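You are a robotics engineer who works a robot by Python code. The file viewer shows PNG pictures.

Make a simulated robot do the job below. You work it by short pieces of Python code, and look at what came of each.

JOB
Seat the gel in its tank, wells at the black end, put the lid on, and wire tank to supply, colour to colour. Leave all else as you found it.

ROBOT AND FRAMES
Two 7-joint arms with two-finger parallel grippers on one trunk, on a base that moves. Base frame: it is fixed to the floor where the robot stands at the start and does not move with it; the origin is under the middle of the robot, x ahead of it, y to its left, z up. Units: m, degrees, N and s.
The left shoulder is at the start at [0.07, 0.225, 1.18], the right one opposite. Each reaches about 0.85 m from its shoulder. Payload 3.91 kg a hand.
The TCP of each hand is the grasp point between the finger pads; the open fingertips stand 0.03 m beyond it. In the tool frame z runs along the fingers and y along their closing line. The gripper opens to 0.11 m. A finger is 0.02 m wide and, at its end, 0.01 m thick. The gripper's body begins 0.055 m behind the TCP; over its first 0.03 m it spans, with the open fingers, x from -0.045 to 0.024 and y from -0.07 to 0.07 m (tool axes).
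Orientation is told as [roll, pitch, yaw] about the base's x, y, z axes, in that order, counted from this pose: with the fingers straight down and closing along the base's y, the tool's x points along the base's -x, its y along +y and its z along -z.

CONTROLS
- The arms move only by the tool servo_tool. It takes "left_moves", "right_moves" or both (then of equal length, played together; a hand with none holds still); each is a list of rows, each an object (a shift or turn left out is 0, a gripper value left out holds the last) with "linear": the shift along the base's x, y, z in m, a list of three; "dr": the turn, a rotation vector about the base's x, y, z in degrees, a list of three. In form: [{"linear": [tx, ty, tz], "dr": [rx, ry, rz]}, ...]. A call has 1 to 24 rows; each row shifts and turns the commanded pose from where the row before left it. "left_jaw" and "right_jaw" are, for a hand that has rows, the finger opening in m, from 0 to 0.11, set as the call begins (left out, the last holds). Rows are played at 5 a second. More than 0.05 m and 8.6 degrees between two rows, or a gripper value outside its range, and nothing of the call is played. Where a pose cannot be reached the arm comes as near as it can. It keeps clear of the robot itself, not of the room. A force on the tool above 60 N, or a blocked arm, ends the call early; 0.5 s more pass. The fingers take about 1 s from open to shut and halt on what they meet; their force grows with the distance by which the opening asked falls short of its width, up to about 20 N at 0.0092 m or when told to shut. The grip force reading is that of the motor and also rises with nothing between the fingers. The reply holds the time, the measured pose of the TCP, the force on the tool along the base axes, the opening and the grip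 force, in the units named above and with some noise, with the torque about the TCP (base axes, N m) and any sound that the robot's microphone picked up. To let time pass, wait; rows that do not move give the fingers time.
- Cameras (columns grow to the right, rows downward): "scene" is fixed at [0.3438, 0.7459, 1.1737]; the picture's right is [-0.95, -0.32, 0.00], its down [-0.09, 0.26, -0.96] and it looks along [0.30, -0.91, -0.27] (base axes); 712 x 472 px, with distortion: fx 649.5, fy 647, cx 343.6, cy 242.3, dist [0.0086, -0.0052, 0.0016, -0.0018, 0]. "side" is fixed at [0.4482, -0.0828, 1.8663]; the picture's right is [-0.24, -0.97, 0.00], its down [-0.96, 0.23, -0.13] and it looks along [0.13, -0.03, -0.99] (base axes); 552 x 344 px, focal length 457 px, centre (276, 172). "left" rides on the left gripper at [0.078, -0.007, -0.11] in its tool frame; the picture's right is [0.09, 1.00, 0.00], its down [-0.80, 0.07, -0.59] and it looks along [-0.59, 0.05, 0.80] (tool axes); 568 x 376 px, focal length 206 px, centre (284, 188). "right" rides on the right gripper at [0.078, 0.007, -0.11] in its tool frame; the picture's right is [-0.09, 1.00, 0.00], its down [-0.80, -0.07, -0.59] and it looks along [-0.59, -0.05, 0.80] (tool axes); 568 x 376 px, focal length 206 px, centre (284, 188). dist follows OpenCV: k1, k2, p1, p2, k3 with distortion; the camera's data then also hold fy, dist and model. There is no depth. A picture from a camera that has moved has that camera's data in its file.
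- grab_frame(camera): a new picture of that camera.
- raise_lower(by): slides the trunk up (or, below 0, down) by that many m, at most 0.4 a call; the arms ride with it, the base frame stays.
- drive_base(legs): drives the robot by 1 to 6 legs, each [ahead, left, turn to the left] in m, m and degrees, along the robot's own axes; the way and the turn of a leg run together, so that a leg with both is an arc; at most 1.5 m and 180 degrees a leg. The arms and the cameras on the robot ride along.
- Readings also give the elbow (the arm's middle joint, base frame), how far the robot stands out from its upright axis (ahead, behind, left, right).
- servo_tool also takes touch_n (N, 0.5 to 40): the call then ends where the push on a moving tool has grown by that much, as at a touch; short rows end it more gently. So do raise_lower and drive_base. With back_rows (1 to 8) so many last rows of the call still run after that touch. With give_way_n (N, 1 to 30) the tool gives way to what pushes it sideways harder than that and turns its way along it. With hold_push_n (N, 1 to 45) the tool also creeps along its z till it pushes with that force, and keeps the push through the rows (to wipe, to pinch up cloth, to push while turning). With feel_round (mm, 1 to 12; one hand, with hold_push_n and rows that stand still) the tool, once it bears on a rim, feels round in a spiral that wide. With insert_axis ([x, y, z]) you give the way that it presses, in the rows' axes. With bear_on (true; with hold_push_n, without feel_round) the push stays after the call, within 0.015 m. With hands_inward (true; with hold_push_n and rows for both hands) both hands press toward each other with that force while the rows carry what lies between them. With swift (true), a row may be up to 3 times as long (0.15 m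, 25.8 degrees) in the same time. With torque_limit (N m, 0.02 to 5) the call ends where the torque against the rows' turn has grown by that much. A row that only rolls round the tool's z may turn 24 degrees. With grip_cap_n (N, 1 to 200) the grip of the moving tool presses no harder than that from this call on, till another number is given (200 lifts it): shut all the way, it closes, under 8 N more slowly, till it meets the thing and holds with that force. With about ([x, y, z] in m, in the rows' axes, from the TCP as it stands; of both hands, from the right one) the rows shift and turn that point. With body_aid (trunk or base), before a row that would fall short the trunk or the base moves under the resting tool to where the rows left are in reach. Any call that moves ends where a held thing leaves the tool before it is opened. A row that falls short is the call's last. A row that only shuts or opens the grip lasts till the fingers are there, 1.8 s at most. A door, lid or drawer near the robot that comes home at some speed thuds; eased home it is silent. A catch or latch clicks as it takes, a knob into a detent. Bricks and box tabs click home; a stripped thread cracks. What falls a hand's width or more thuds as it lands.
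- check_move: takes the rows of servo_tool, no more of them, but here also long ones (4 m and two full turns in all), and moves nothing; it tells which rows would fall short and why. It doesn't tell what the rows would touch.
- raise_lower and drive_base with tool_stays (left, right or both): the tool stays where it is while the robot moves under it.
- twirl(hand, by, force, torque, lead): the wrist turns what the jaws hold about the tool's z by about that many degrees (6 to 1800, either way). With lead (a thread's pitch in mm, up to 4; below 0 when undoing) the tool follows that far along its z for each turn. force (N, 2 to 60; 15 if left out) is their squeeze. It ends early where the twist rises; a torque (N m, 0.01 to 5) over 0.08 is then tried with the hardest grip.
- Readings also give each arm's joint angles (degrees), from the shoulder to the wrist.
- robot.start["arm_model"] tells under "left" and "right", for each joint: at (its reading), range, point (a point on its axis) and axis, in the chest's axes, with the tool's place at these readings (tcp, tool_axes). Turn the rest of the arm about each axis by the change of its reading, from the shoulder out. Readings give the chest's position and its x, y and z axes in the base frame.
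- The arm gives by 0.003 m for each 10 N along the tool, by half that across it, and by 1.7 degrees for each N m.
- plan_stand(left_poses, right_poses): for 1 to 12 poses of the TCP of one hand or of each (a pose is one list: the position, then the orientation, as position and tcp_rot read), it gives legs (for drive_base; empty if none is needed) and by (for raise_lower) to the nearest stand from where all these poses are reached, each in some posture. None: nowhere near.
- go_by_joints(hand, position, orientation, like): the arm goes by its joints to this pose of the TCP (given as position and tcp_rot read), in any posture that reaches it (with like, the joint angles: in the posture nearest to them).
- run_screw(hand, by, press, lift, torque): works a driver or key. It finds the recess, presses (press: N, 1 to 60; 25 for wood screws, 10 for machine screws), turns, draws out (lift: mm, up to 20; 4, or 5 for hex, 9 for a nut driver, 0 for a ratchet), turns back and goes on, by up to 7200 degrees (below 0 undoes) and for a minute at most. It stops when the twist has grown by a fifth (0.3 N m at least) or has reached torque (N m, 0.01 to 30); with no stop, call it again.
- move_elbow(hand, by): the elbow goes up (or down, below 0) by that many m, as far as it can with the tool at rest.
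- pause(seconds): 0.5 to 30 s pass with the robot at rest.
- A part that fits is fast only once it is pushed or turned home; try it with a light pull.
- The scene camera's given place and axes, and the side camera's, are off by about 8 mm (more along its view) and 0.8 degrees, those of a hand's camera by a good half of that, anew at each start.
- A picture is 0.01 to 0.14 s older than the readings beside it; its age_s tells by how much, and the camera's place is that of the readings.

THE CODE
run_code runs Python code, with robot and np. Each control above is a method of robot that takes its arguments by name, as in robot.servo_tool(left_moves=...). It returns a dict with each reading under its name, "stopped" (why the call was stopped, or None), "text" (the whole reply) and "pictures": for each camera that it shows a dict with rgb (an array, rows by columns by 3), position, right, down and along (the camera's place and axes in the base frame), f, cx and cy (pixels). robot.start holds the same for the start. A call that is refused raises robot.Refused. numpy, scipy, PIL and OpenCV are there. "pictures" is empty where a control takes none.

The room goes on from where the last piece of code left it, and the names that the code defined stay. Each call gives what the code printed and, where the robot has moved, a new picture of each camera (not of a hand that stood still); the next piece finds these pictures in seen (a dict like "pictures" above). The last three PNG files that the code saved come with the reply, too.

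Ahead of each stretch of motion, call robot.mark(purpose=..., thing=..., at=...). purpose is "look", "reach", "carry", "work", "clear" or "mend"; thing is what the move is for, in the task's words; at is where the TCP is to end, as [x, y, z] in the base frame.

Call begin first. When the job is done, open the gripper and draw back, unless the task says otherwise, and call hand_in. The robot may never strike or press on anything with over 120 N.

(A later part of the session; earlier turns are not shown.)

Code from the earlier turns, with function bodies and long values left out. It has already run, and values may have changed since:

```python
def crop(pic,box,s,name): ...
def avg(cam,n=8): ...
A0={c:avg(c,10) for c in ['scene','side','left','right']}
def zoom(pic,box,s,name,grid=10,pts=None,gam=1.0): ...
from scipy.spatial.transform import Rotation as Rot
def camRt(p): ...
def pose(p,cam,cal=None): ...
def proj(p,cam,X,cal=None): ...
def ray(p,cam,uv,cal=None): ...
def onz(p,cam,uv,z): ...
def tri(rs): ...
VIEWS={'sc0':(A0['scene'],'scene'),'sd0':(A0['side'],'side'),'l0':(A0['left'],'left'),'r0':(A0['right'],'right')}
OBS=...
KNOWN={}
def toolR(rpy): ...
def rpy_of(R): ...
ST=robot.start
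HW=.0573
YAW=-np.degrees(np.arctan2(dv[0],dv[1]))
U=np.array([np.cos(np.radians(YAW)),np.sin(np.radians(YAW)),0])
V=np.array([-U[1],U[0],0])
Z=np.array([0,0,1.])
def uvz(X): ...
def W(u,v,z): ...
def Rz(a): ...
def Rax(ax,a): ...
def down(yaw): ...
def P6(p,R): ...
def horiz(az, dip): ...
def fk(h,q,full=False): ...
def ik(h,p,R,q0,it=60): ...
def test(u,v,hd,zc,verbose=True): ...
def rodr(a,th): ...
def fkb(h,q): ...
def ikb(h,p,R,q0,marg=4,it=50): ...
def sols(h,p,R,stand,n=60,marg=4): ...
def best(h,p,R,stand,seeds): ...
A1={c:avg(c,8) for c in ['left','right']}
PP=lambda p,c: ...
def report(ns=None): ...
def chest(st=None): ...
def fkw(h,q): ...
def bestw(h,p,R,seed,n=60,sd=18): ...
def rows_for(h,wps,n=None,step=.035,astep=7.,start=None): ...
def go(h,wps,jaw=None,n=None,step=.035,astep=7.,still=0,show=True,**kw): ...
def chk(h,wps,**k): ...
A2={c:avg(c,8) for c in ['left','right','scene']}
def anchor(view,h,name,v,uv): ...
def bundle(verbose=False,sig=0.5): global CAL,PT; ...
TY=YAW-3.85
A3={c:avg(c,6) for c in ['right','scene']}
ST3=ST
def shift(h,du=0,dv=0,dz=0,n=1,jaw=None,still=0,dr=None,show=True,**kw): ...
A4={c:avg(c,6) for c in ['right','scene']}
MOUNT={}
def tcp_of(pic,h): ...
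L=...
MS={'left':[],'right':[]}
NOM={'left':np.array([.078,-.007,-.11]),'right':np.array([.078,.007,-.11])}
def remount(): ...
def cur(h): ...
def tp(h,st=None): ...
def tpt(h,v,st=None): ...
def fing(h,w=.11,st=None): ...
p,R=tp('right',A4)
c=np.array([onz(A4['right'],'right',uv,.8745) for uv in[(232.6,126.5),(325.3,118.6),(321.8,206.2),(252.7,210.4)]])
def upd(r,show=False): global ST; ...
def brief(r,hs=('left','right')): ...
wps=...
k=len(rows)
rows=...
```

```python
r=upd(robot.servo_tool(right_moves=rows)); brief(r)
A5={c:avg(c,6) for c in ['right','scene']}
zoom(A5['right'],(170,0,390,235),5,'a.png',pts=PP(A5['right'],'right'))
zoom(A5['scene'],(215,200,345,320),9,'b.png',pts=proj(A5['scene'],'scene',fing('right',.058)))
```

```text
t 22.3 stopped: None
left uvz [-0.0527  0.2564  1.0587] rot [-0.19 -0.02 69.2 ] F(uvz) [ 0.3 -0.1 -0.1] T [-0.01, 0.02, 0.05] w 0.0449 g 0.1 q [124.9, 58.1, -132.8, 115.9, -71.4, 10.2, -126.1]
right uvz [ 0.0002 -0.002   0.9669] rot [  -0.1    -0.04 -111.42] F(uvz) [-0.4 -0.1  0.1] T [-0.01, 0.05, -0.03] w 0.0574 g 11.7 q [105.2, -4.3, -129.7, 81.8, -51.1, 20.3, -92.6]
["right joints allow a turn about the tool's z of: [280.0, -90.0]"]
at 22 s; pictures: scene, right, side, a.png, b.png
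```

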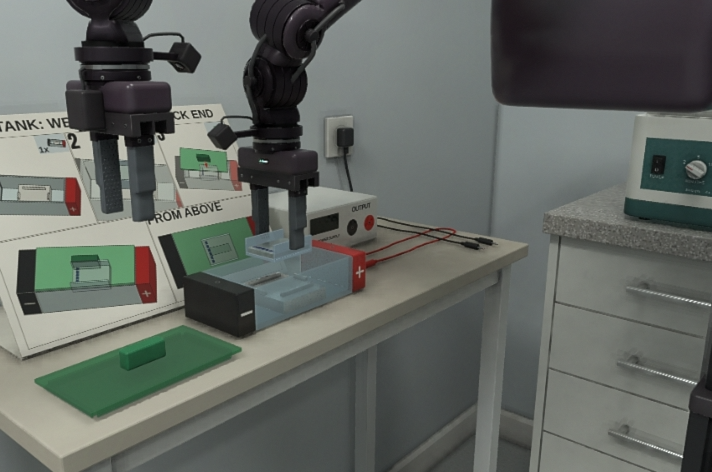

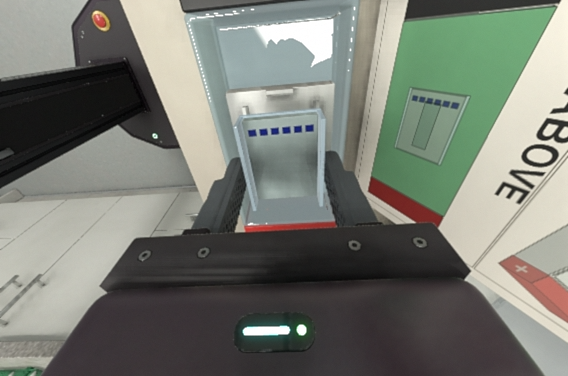

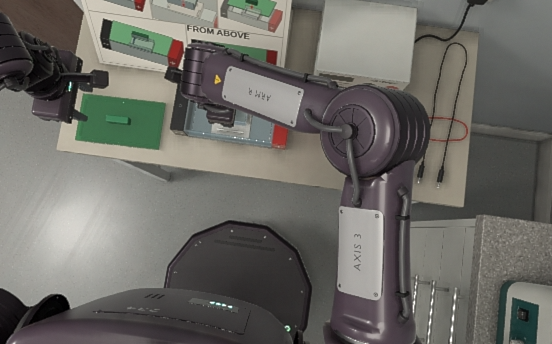

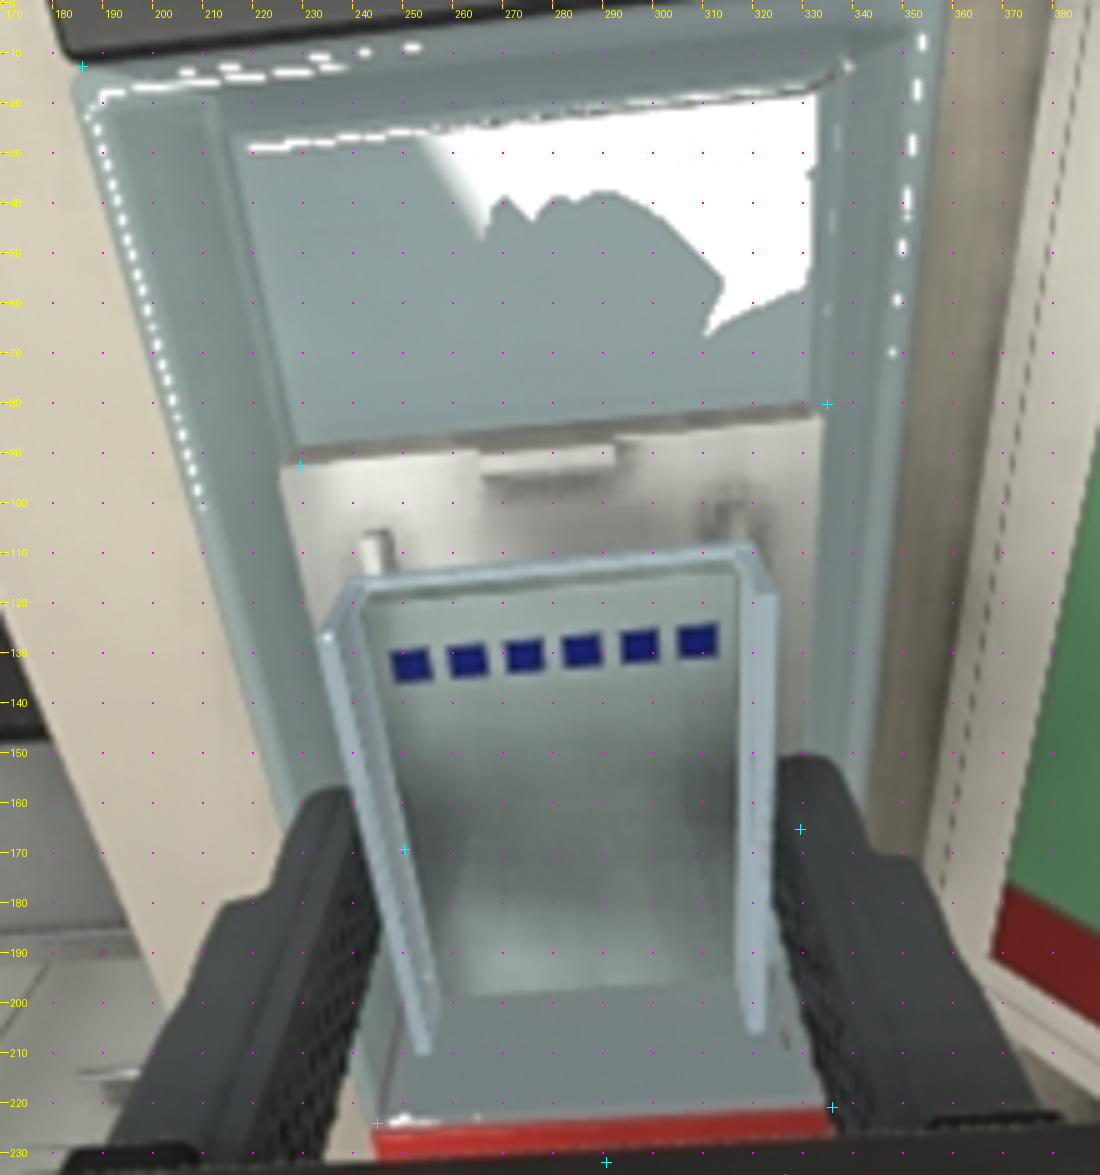

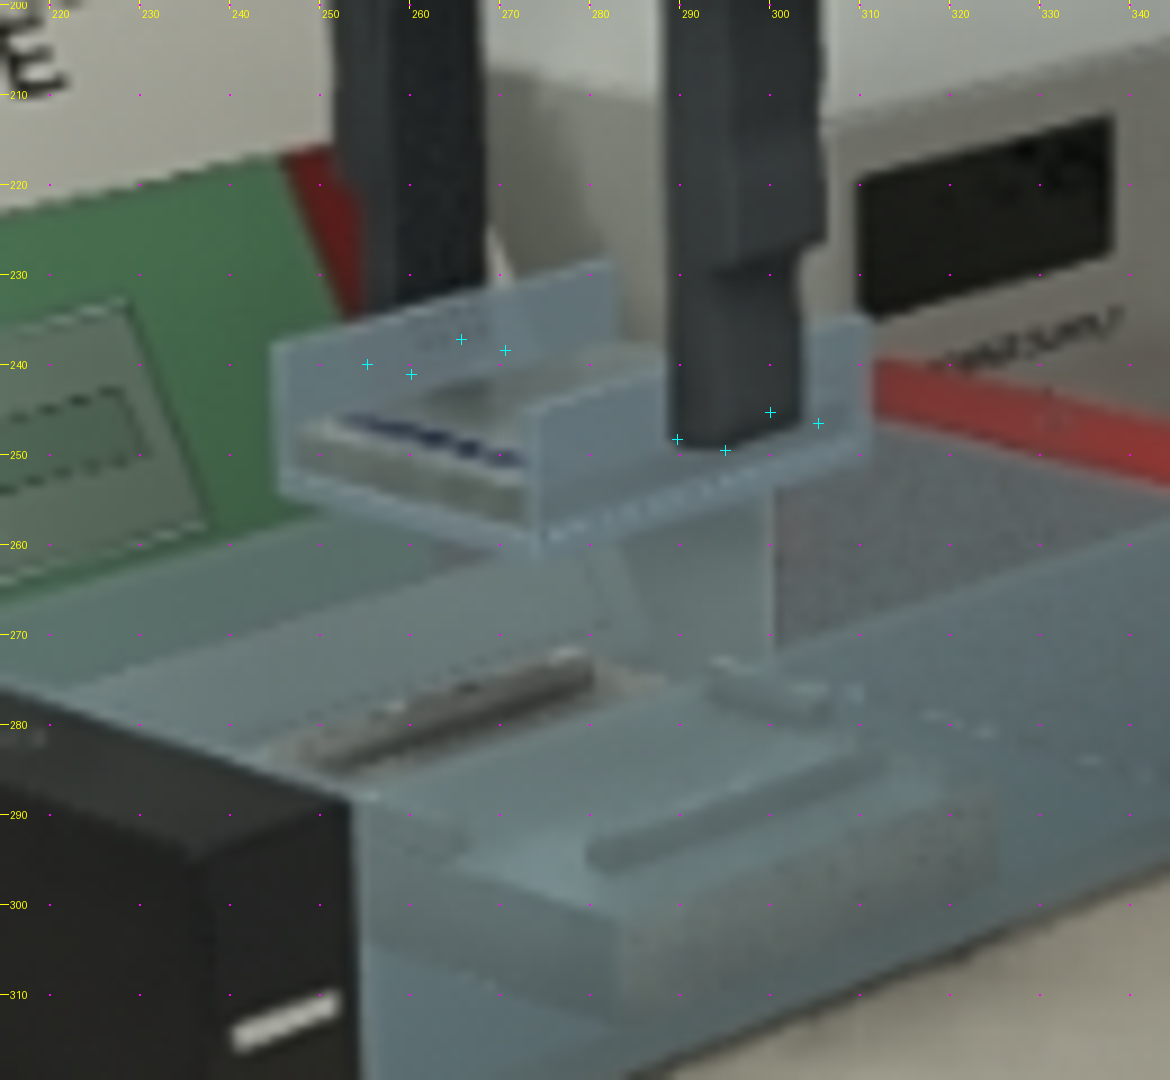

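```python
VIEWS['r5']=(A5['right'],'right'); OBS['r5']=dict(Rni=(243.7,225.5),Rfi=(335.3,220.7),Pfb=(334.3,82.7),Pnb=(225.5,92.5))
for v in('sd0','l1'): OBS[v].pop('Pnb',None)
for v in('sd0','l1','r1'): OBS[v].pop('Pnr',None)
VIEWS['sc5']=(A5['scene'],'scene');OBS['sc5']={}
anchor('sc5','right','k5a',[.01,-.0313,.03],(288.7,248.8))
remount()
D=bundle(); report(['sockR','sockB','Rni','Rfi','Bni','Bfi','Pfb','Pnb','Pfr','supB','supR','k5a'])
for uv,z in[((225.5,92.5),.872),((334.3,82.7),.872),((265.5,91.7),.877),((292.5,89.5),.877),((243.7,106.5),.877),((317,100),.877),((183.5,14),.91),((358,0),.91)]:
    print(uvz(onz(A5['right'],'right',uv,z)))
p,R=cur('right');print(uvz(p))
c=np.array([onz(A5['right'],'right',uv,p[2]-.021) for uv in[(232.9,126.7),(325,118.6),(321.8,206.2),(252.7,210.4)]]);print((c-p)@R,((c-p)@R).mean(0),uvz(c.mean(0)))
```

```text
left 5 [ 0.077  -0.0077 -0.1083] [ 0.0776 -0.0074 -0.1096]
right 6 [ 0.0785  0.0074 -0.1096] [ 0.0784  0.0074 -0.1096]
scene [1.7 0.1 5.2] [ 0.65 -0.39 -0.19]
side [-1.1  1.3  0.6] [-0.52  0.22 -0.01]
left [-1.2 -0.4  8.9] [-0.14 -0.2  -0.34]
right [ 0.7 -3.  -0.6] [-0.19 -0.26 -0.39]
sockR [-0.0003 -0.1105  0.91  ] {}
sockB [-0.0006  0.1095  0.91  ] {}
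Rni [-0.054  -0.0962  0.9082] {'sc0': [1.2, 0.0], 'r0': [1.6, -0.4]}
Rfi [ 0.052  -0.0962  0.9091] {}
Bni [-0.0532  0.0946  0.9078] {}
Bfi [0.0521 0.0953 0.909 ] {}
Pfb [0.0483 0.0415 0.8749] {}
Pnb [-0.0491  0.0414  0.8752] {}
Pfr [ 0.0479 -0.0426  0.8759] {}
supB [ 0.1079 -0.2886  0.8912] {'r2': [-0.7, 0.1]}
supR [ 0.1069 -0.3384  0.8911] {}
k5a [-0.0312  0.0078  0.9369] {'sc5': [2.1, -0.2]}
[-0.05    0.0407  0.872 ]
[0.0489 0.0408 0.872 ]
[-0.0127  0.0394  0.877 ]
[0.0114 0.0393 0.877 ]
[-0.0347  0.0284  0.877 ]
[0.0331 0.0287 0.877 ]
[-0.0537  0.0942  0.91  ]
[0.0525 0.0917 0.91  ]
[ 0.0001 -0.0021  0.9668]
[[ 0.0364 -0.0291  0.021 ]
 [ 0.0367  0.0297  0.0209]
 [-0.0369  0.0295  0.021 ]
 [-0.0371 -0.0292  0.0211]] [-0.0002  0.0002  0.021 ] [ 0.0003 -0.0023  0.9458]
at 22 s; pictures: none, as the robot has not moved
```

```python
robot.mark(purpose='carry',thing='gel tray',at=W(-.0006,-.0005,.9175).tolist())
rows=[dict(linear=(-.0009*U+.0017*V-.015*Z).tolist(),dr=[0,0,-.15]),dict(linear=[0,0,-.015]),dict(linear=[0,0,-.01])]+[dict(linear=[0,0,-.002])]*7
r=upd(robot.servo_tool(right_moves=rows,touch_n=3)); brief(r,['right'])
A6={c:avg(c,6) for c in ['right','scene']}
zoom(A6['right'],(190,70,370,235),6,'a.png')
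zoom(A6['scene'],(235,245,335,320),12,'b.png',gam=.8)
```

```text
t 25.7 stopped: stopped in row 9 (right hand): the force on the tool changed by as much as was asked; the commanded pose now lies on the row's line, as far along as the tool got
right uvz [-0.0008 -0.001   0.9187] rot [  -0.19   -0.12 -111.43] F(uvz) [-0.8 -1.8 -0.4] T [-0.06, 0.06, 0.0] w 0.0574 g 11.6 q [95.2, -4.1, -127.2, 75.4, -54.5, 13.7, -98.3]
["right joints allow a turn about the tool's z of: [290.0, -90.0]", "stopped in row 9 (right hand): the force on the tool changed by as much as was asked; the commanded pose now lies on the row's line, as far along as the tool got"]
at 26 s; pictures: scene, right, side, a.png, b.png
```

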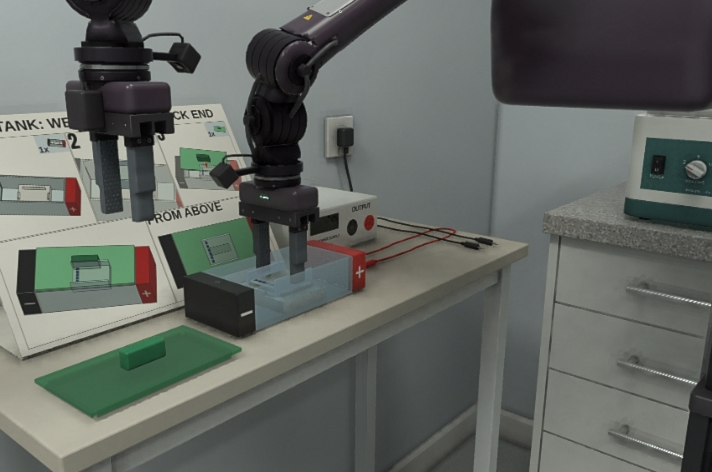

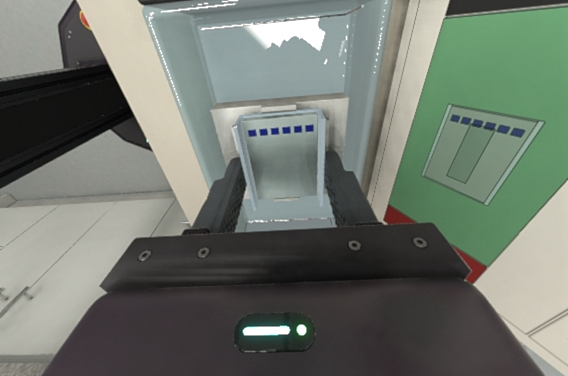

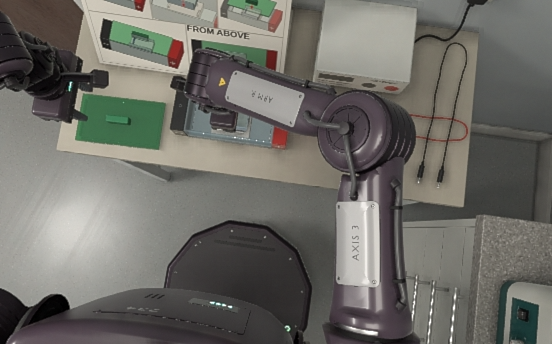

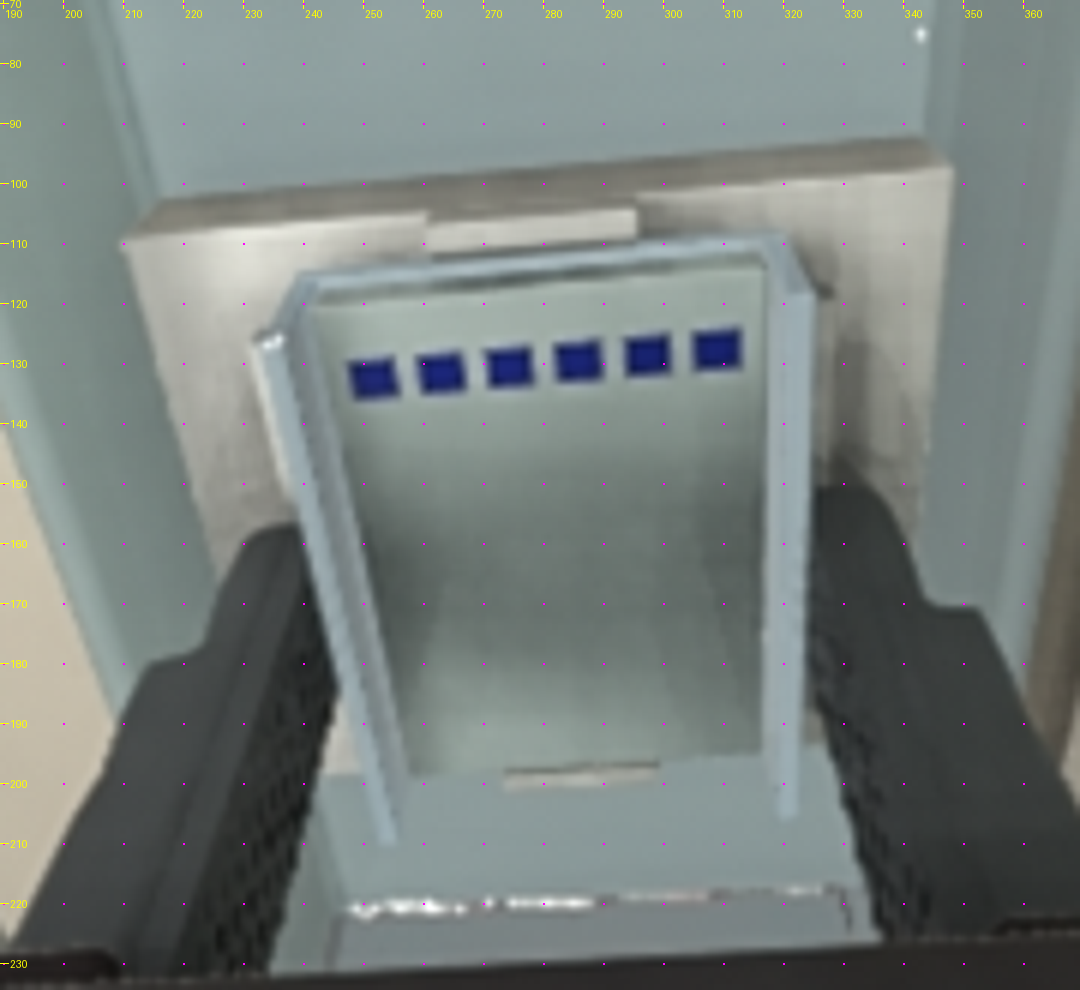

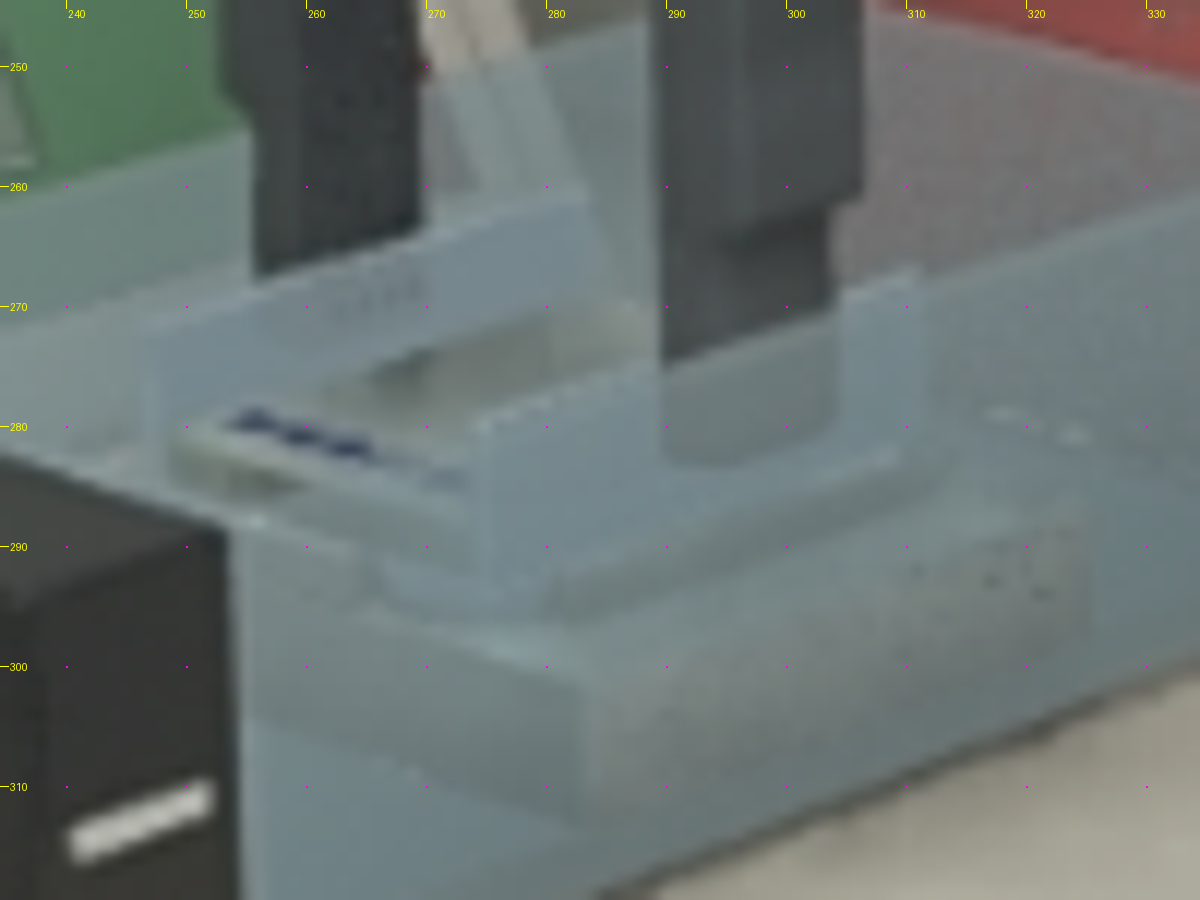

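```python
VIEWS['r6']=(A6['right'],'right'); OBS['r6']=dict(Pfb=(348.3,97.2),Pnb=(209.5,109.3))
D=bundle(); report(['Pfb','Pnb'])
robot.mark(purpose='work',thing='gel tray',at=W(-.0008,-.001,.9175).tolist())
r=shift('right',0,0,-.002,n=2,still=2)
```

```text
scene [1.6 0.  5.3] [ 0.65 -0.39 -0.19]
side [-1.1  1.3  0.7] [-0.52  0.23 -0.  ]
left [-1.2 -0.4  8.9] [-0.14 -0.2  -0.34]
right [ 0.8 -3.  -0.6] [-0.19 -0.28 -0.4 ]
Pfb [0.0482 0.0415 0.8746] {}
Pnb [-0.0497  0.0416  0.8756] {'r5': [-0.9, -0.1], 'r6': [0.8, -0.1]}
t 26.6 stopped: None
right uvz [-0.001  -0.0009  0.9184] rot [   0.01   -0.14 -111.53] F(uvz) [-1.4 -3.8  3.6] T [-0.01, -0.09, -0.05] w 0.0574 g 11.5 q [95.1, -4.2, -127.2, 75.2, -54.5, 13.6, -98.2]
  meanF(uvz) [-0.42 -3.77  4.17]
["right joints allow a turn about the tool's z of: [290.0, -90.0]"]
at 27 s; pictures: scene, side
```

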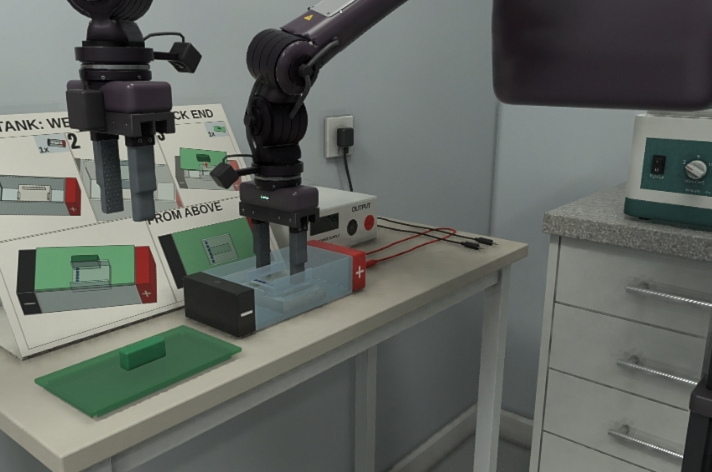

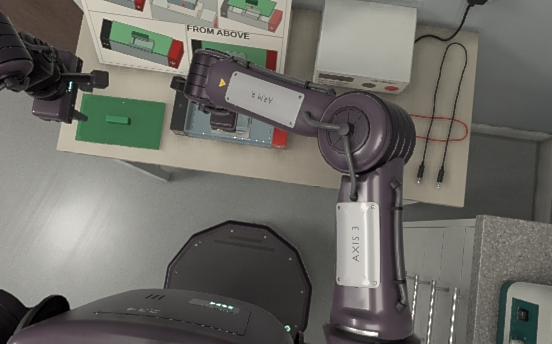

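```python
A7={c:avg(c,8) for c in ['right','scene']}
zoom(A7['right'],(230,92,335,135),13,'a.png',grid=5)
zoom(A7['right'],(235,180,335,215),13,'b.png',grid=5)
zoom(A5['right'],(230,78,335,120),13,'c.png',grid=5)
```

```text
at 27 s; pictures: a.png, b.png, c.png
```

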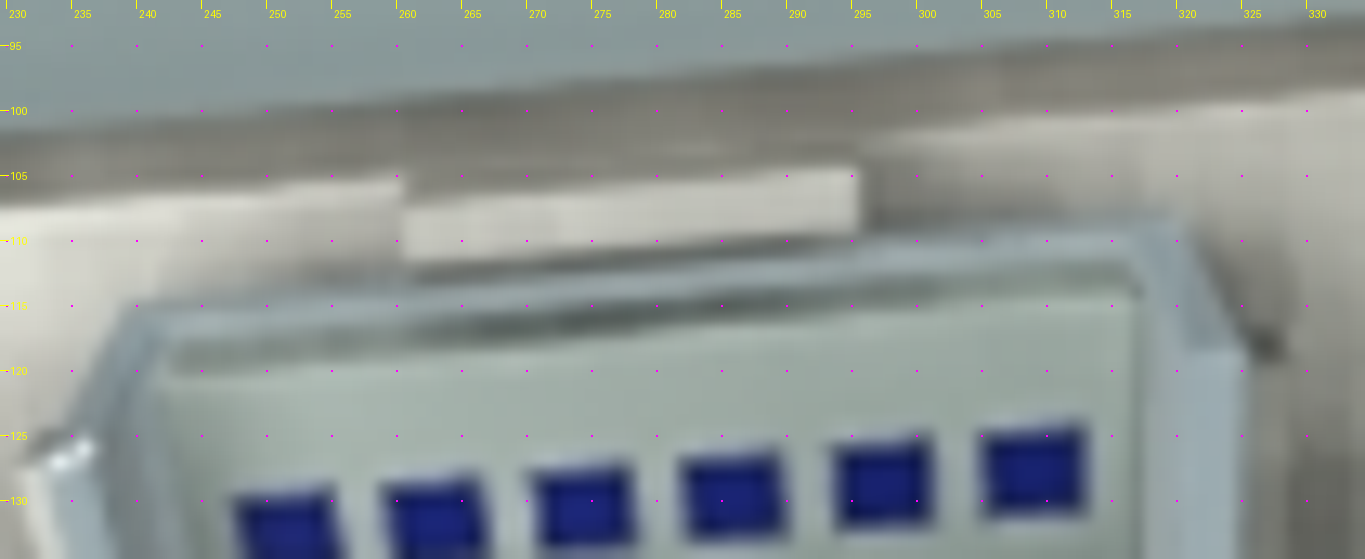

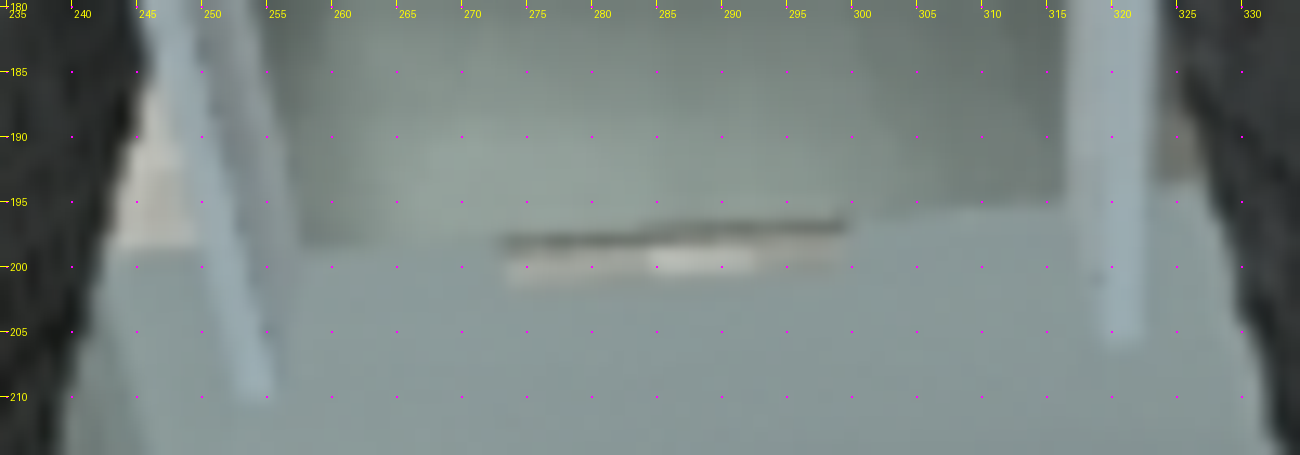

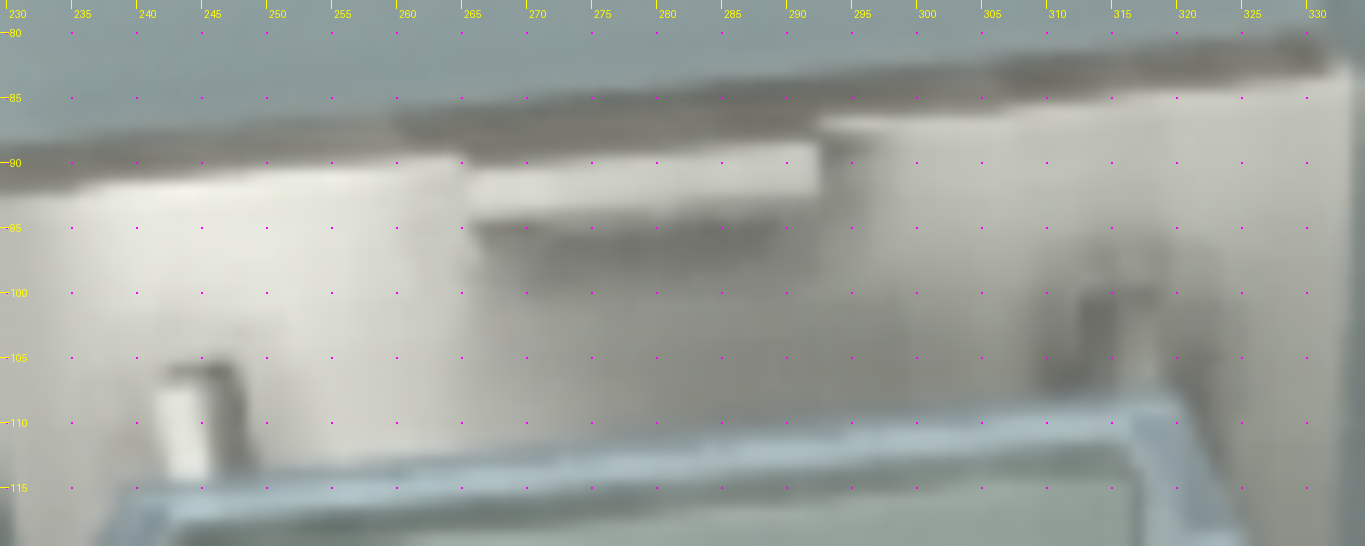

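```python
report(['Sfr','Sfl','Sbr','rf','rn'])
robot.mark(purpose='clear',thing='gel tray',at=W(0,-.002,.975).tolist())
rows=[dict(linear=(-.0008*V+.001*Z).tolist())]+[dict(linear=[0,0,0])]*2+[dict(linear=[0,0,z]) for z in(.008,.02,.028)]
r=upd(robot.servo_tool(right_moves=rows,right_jaw=0.067)); brief(r,['right'])
A8={c:avg(c,6) for c in ['right','scene']}
zoom(A8['right'],(200,70,360,235),6,'a.png')
zoom(A8['scene'],(235,245,335,320),12,'b.png',gam=.8,pts=proj(A8['scene'],'scene',np.array([W(u-.0006,v-.0006,z) for u in(-.029,.029) for v in(-.036,.036) for z in(.875,.8975)])))
```

```text
scene [1.6 0.  5.3] [ 0.65 -0.39 -0.19]
side [-1.1  1.3  0.7] [-0.52  0.23 -0.  ]
left [-1.2 -0.4  8.9] [-0.14 -0.2  -0.34]
right [ 0.8 -3.  -0.6] [-0.19 -0.28 -0.4 ]
Sfr [ 0.1095 -0.3647  0.9368] {}
Sfl [ 0.109  -0.1676  0.9339] {}
Sbr [ 0.2746 -0.3626  0.9378] {}
rf [ 0.0535 -0.185   0.8563] {}
rn [ 0.0097 -0.1868  0.8563] {'sd0': [0.9, -0.2]}
t 28.3 stopped: None
right uvz [-0.0014 -0.0033  0.9741] rot [   0.03   -0.17 -111.51] F(uvz) [ 1.  -0.3 -0.3] T [-0.03, 0.01, 0.01] w 0.0674 g 0.0 q [101.7, -1.2, -123.3, 81.2, -58.4, 16.1, -96.8]
["right joints allow a turn about the tool's z of: [280.0, -90.0]"]
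at 28 s; pictures: scene, right, side, a.png, b.png
```

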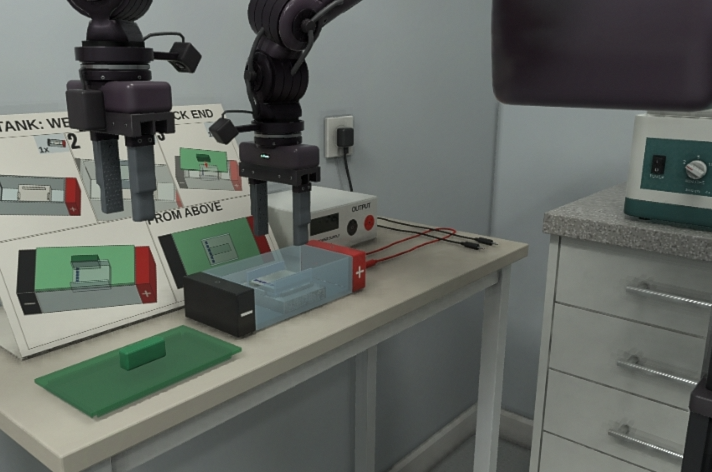

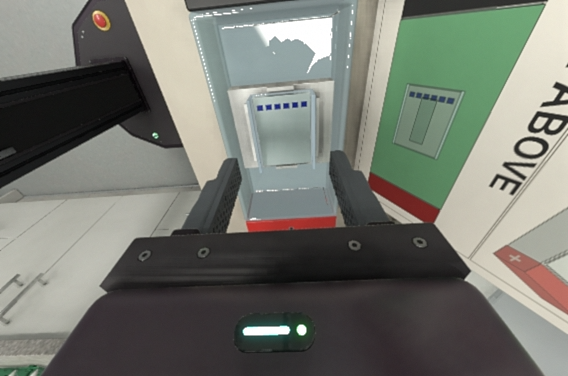

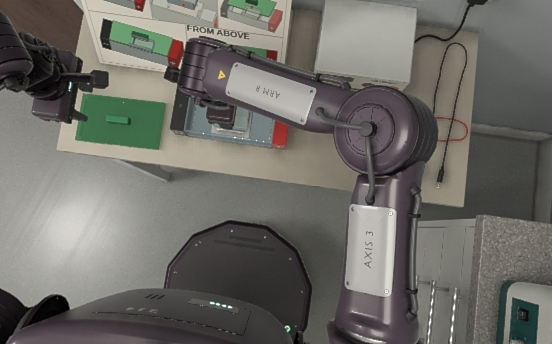

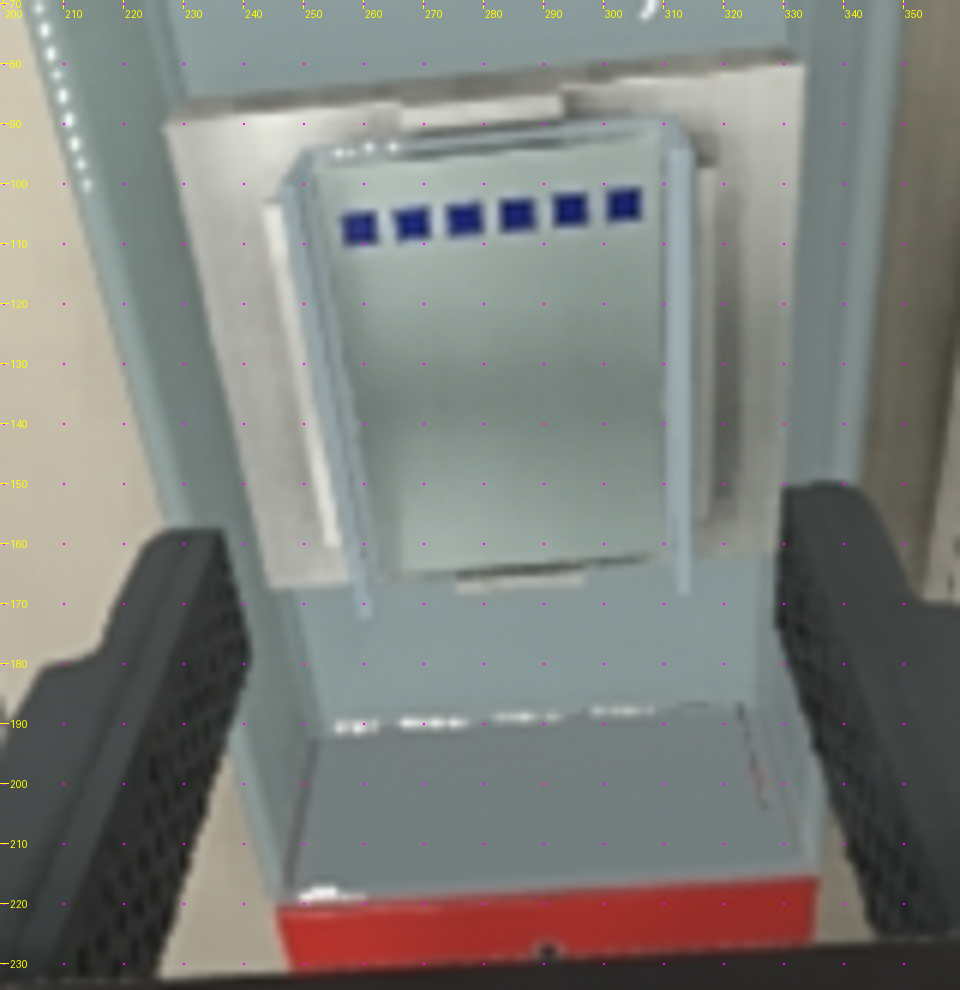

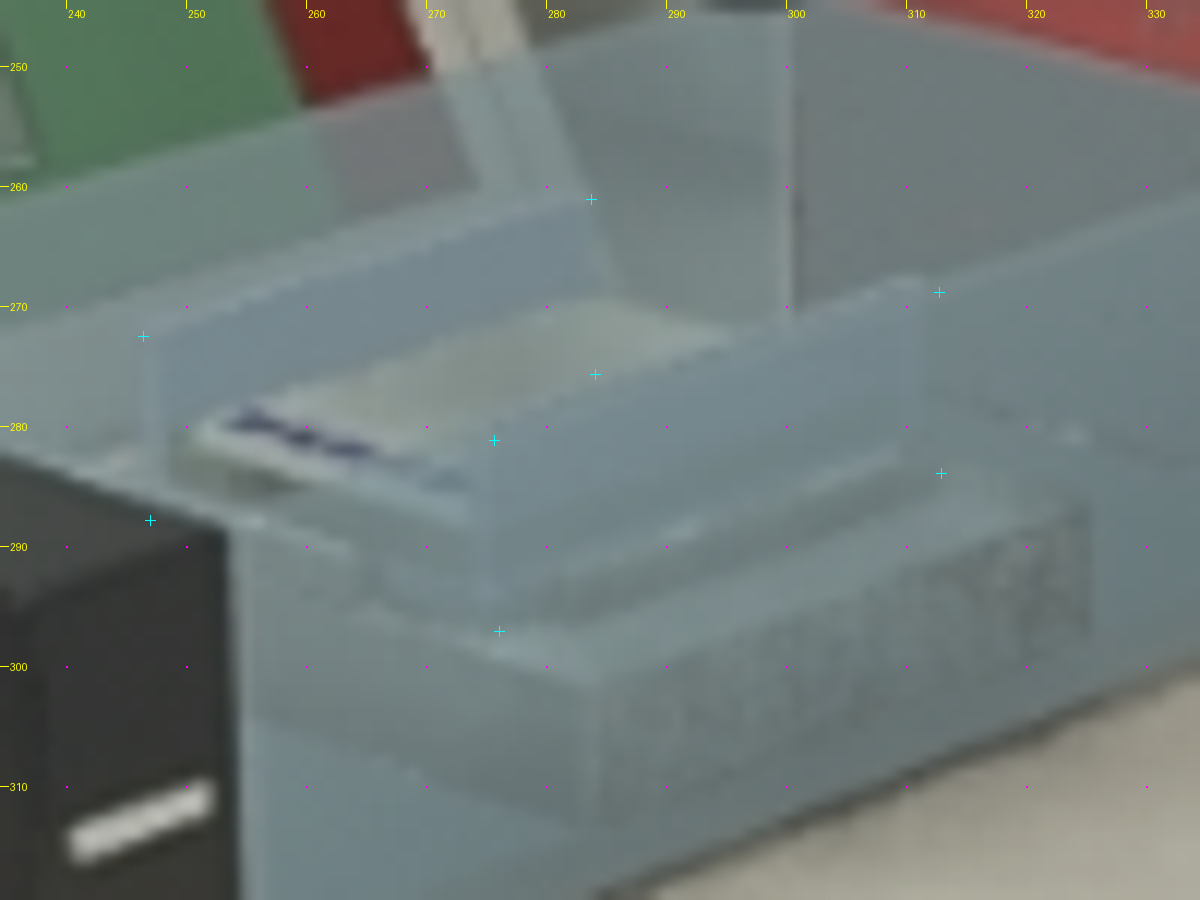

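```python
print(proj(A8['scene'],'scene',np.array([W(-.0495,.0415,.875)])))
VIEWS['r8']=(A8['right'],'right'); OBS['r8']=dict(Pfb=(333.5,79.7),Pnb=(226.5,90),Rni=(245.3,220.5),Rfi=(335.7,215.6),sockR=(290.6,228),Pfr=(328.3,161.5))
D=bundle(); report(['sockR','sockB','Pfb','Pnb','Lnr','Lnl','Lfr','Lfl','Lh'])
LID=np.mean([uvz(PT[n]) for n in('Lnr','Lnl','Lfr','Lfl')],0); print(LID)
Rg=Rax(V,-5.5)@down(YAW+90); print('tool z (uvz)',np.array([U,V,Z])@Rg[:,2])
tipRF=W(.0545,-.214,.8525)
preRF=tipRF-Rg[:,2]*(.03+.07)
rr=rows_for('right',[(W(-.005,-.1,1.0),down(YAW+175)),(preRF,Rg)],n=24)
rl=rows_for('left',[(W(LID[0],LID[1],.96),down(YAW+91.6)),(W(LID[0],LID[1],.896),down(YAW+91.6))],n=16)
rl=[dict(linear=[0,0,0])]*8+rl
print(max(np.linalg.norm(x['dr']) for x in rr),robot.check_move(right_moves=rr,left_moves=rl)['text'])
robot.mark(purpose='reach',thing='lid',at=W(LID[0],LID[1],.896).tolist())
r=upd(robot.servo_tool(right_moves=rr,left_moves=rl,right_jaw=0.026)); brief(r)
A9={c:avg(c,6) for c in ['right','left','scene','side']}
```

```text
[[283.384  301.7145]]
scene [ 1.4 -0.1  5.6] [ 0.64 -0.36 -0.2 ]
side [-0.7  1.2  0.8] [-0.53  0.21  0.01]
left [-1.1 -0.3  9. ] [-0.1  -0.21 -0.33]
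right [ 0.9 -3.  -0.4] [-0.15 -0.27 -0.4 ]
sockR [-0.001  -0.111   0.9104] {'sc0': [0.7, -0.1]}
sockB [-0.0008  0.1094  0.9103] {}
Pfb [0.0481 0.0414 0.8747] {}
Pnb [-0.0499  0.0414  0.8756] {'r5': [-1.2, 0.2], 'r8': [0.5, -0.8]}
Lnr [-0.0947  0.1528  0.8616] {'l1': [0.8, 0.2]}
Lnl [-0.0999  0.3401  0.8616] {'sc0': [-1.0, -0.5], 'l2': [0.2, -0.7]}
Lfr [0.0131 0.1552 0.8618] {}
Lfl [0.0081 0.3423 0.8619] {}
Lh [-0.0438  0.2487  0.8833] {}
[-0.0434  0.2476  0.8617]
tool z (uvz) [ 0.0958 -0.     -0.9954]
7.835049920020299 every row is in reach
t 34.2 stopped: None
left uvz [-0.0439  0.2453  0.8961] rot [-0.04 -0.19 70.13] F(uvz) [-0.8  0.  -0.2] T [0.01, -0.03, 0.02] w 0.0449 g 0.1 q [91.4, 52.4, -124.1, 100.7, -57.2, -5.3, -131.4]
right uvz [ 0.0451 -0.2105  0.952 ] rot [-5.53  0.11 68.64] F(uvz) [ 0.4  0.4 -0.4] T [-0.01, 0.04, 0.01] w 0.0263 g 0.1 q [87.2, 36.0, -106.6, 88.2, -68.2, -6.2, 51.5]
["left joints allow a turn about the tool's z of: [50.0, -310.0]", "right joints allow a turn about the tool's z of: [130.0, -240.0]"]
at 34 s; pictures: scene, right, left, side
```

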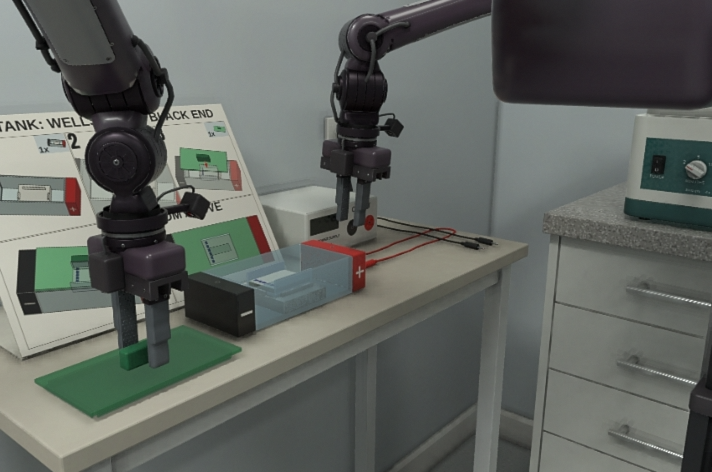

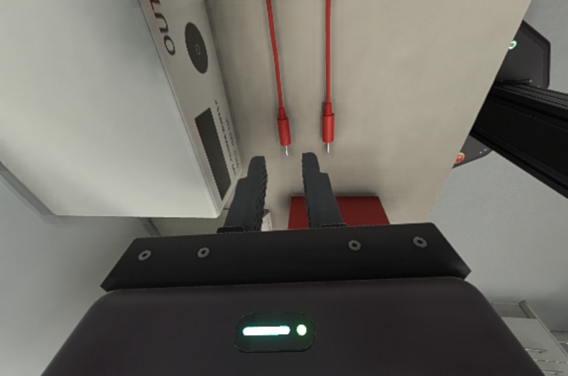

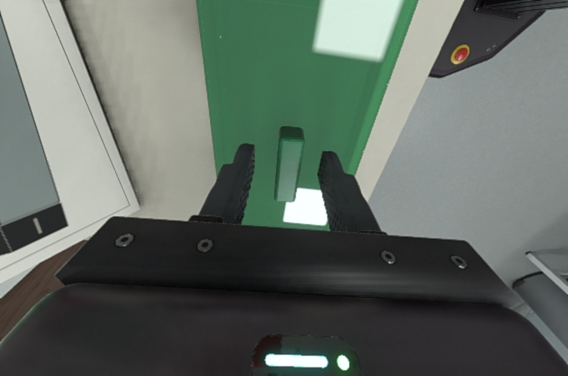

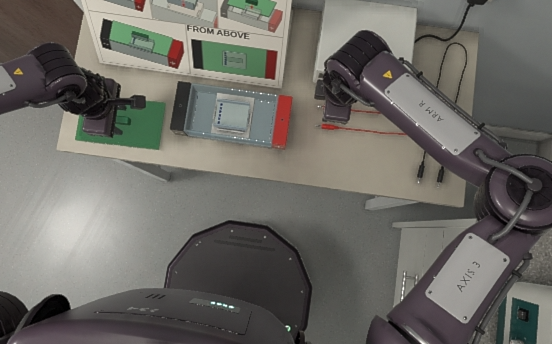

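```python
names=[n for n in PT if n not in KNOWN]
zoom(A9['left'],(185,0,430,235),5,'a.png',pts=proj(A9['left'],'left',np.array([PT['Lnr']+(PT['Lnl']-PT['Lnr'])*s for s in np.linspace(0,1,9)]+[PT['Lfr']+(PT['Lfl']-PT['Lfr'])*s for s in np.linspace(0,1,9)]+[PT['Lh']])))
zoom(A9['right'],(260,85,350,165),13,'b.png',pts=PP(A9['right'],'right'),grid=5)
zoom(A9['side'],(165,70,305,160),9,'c.png')
```

```text
at 34 s; pictures: a.png, b.png, c.png
```

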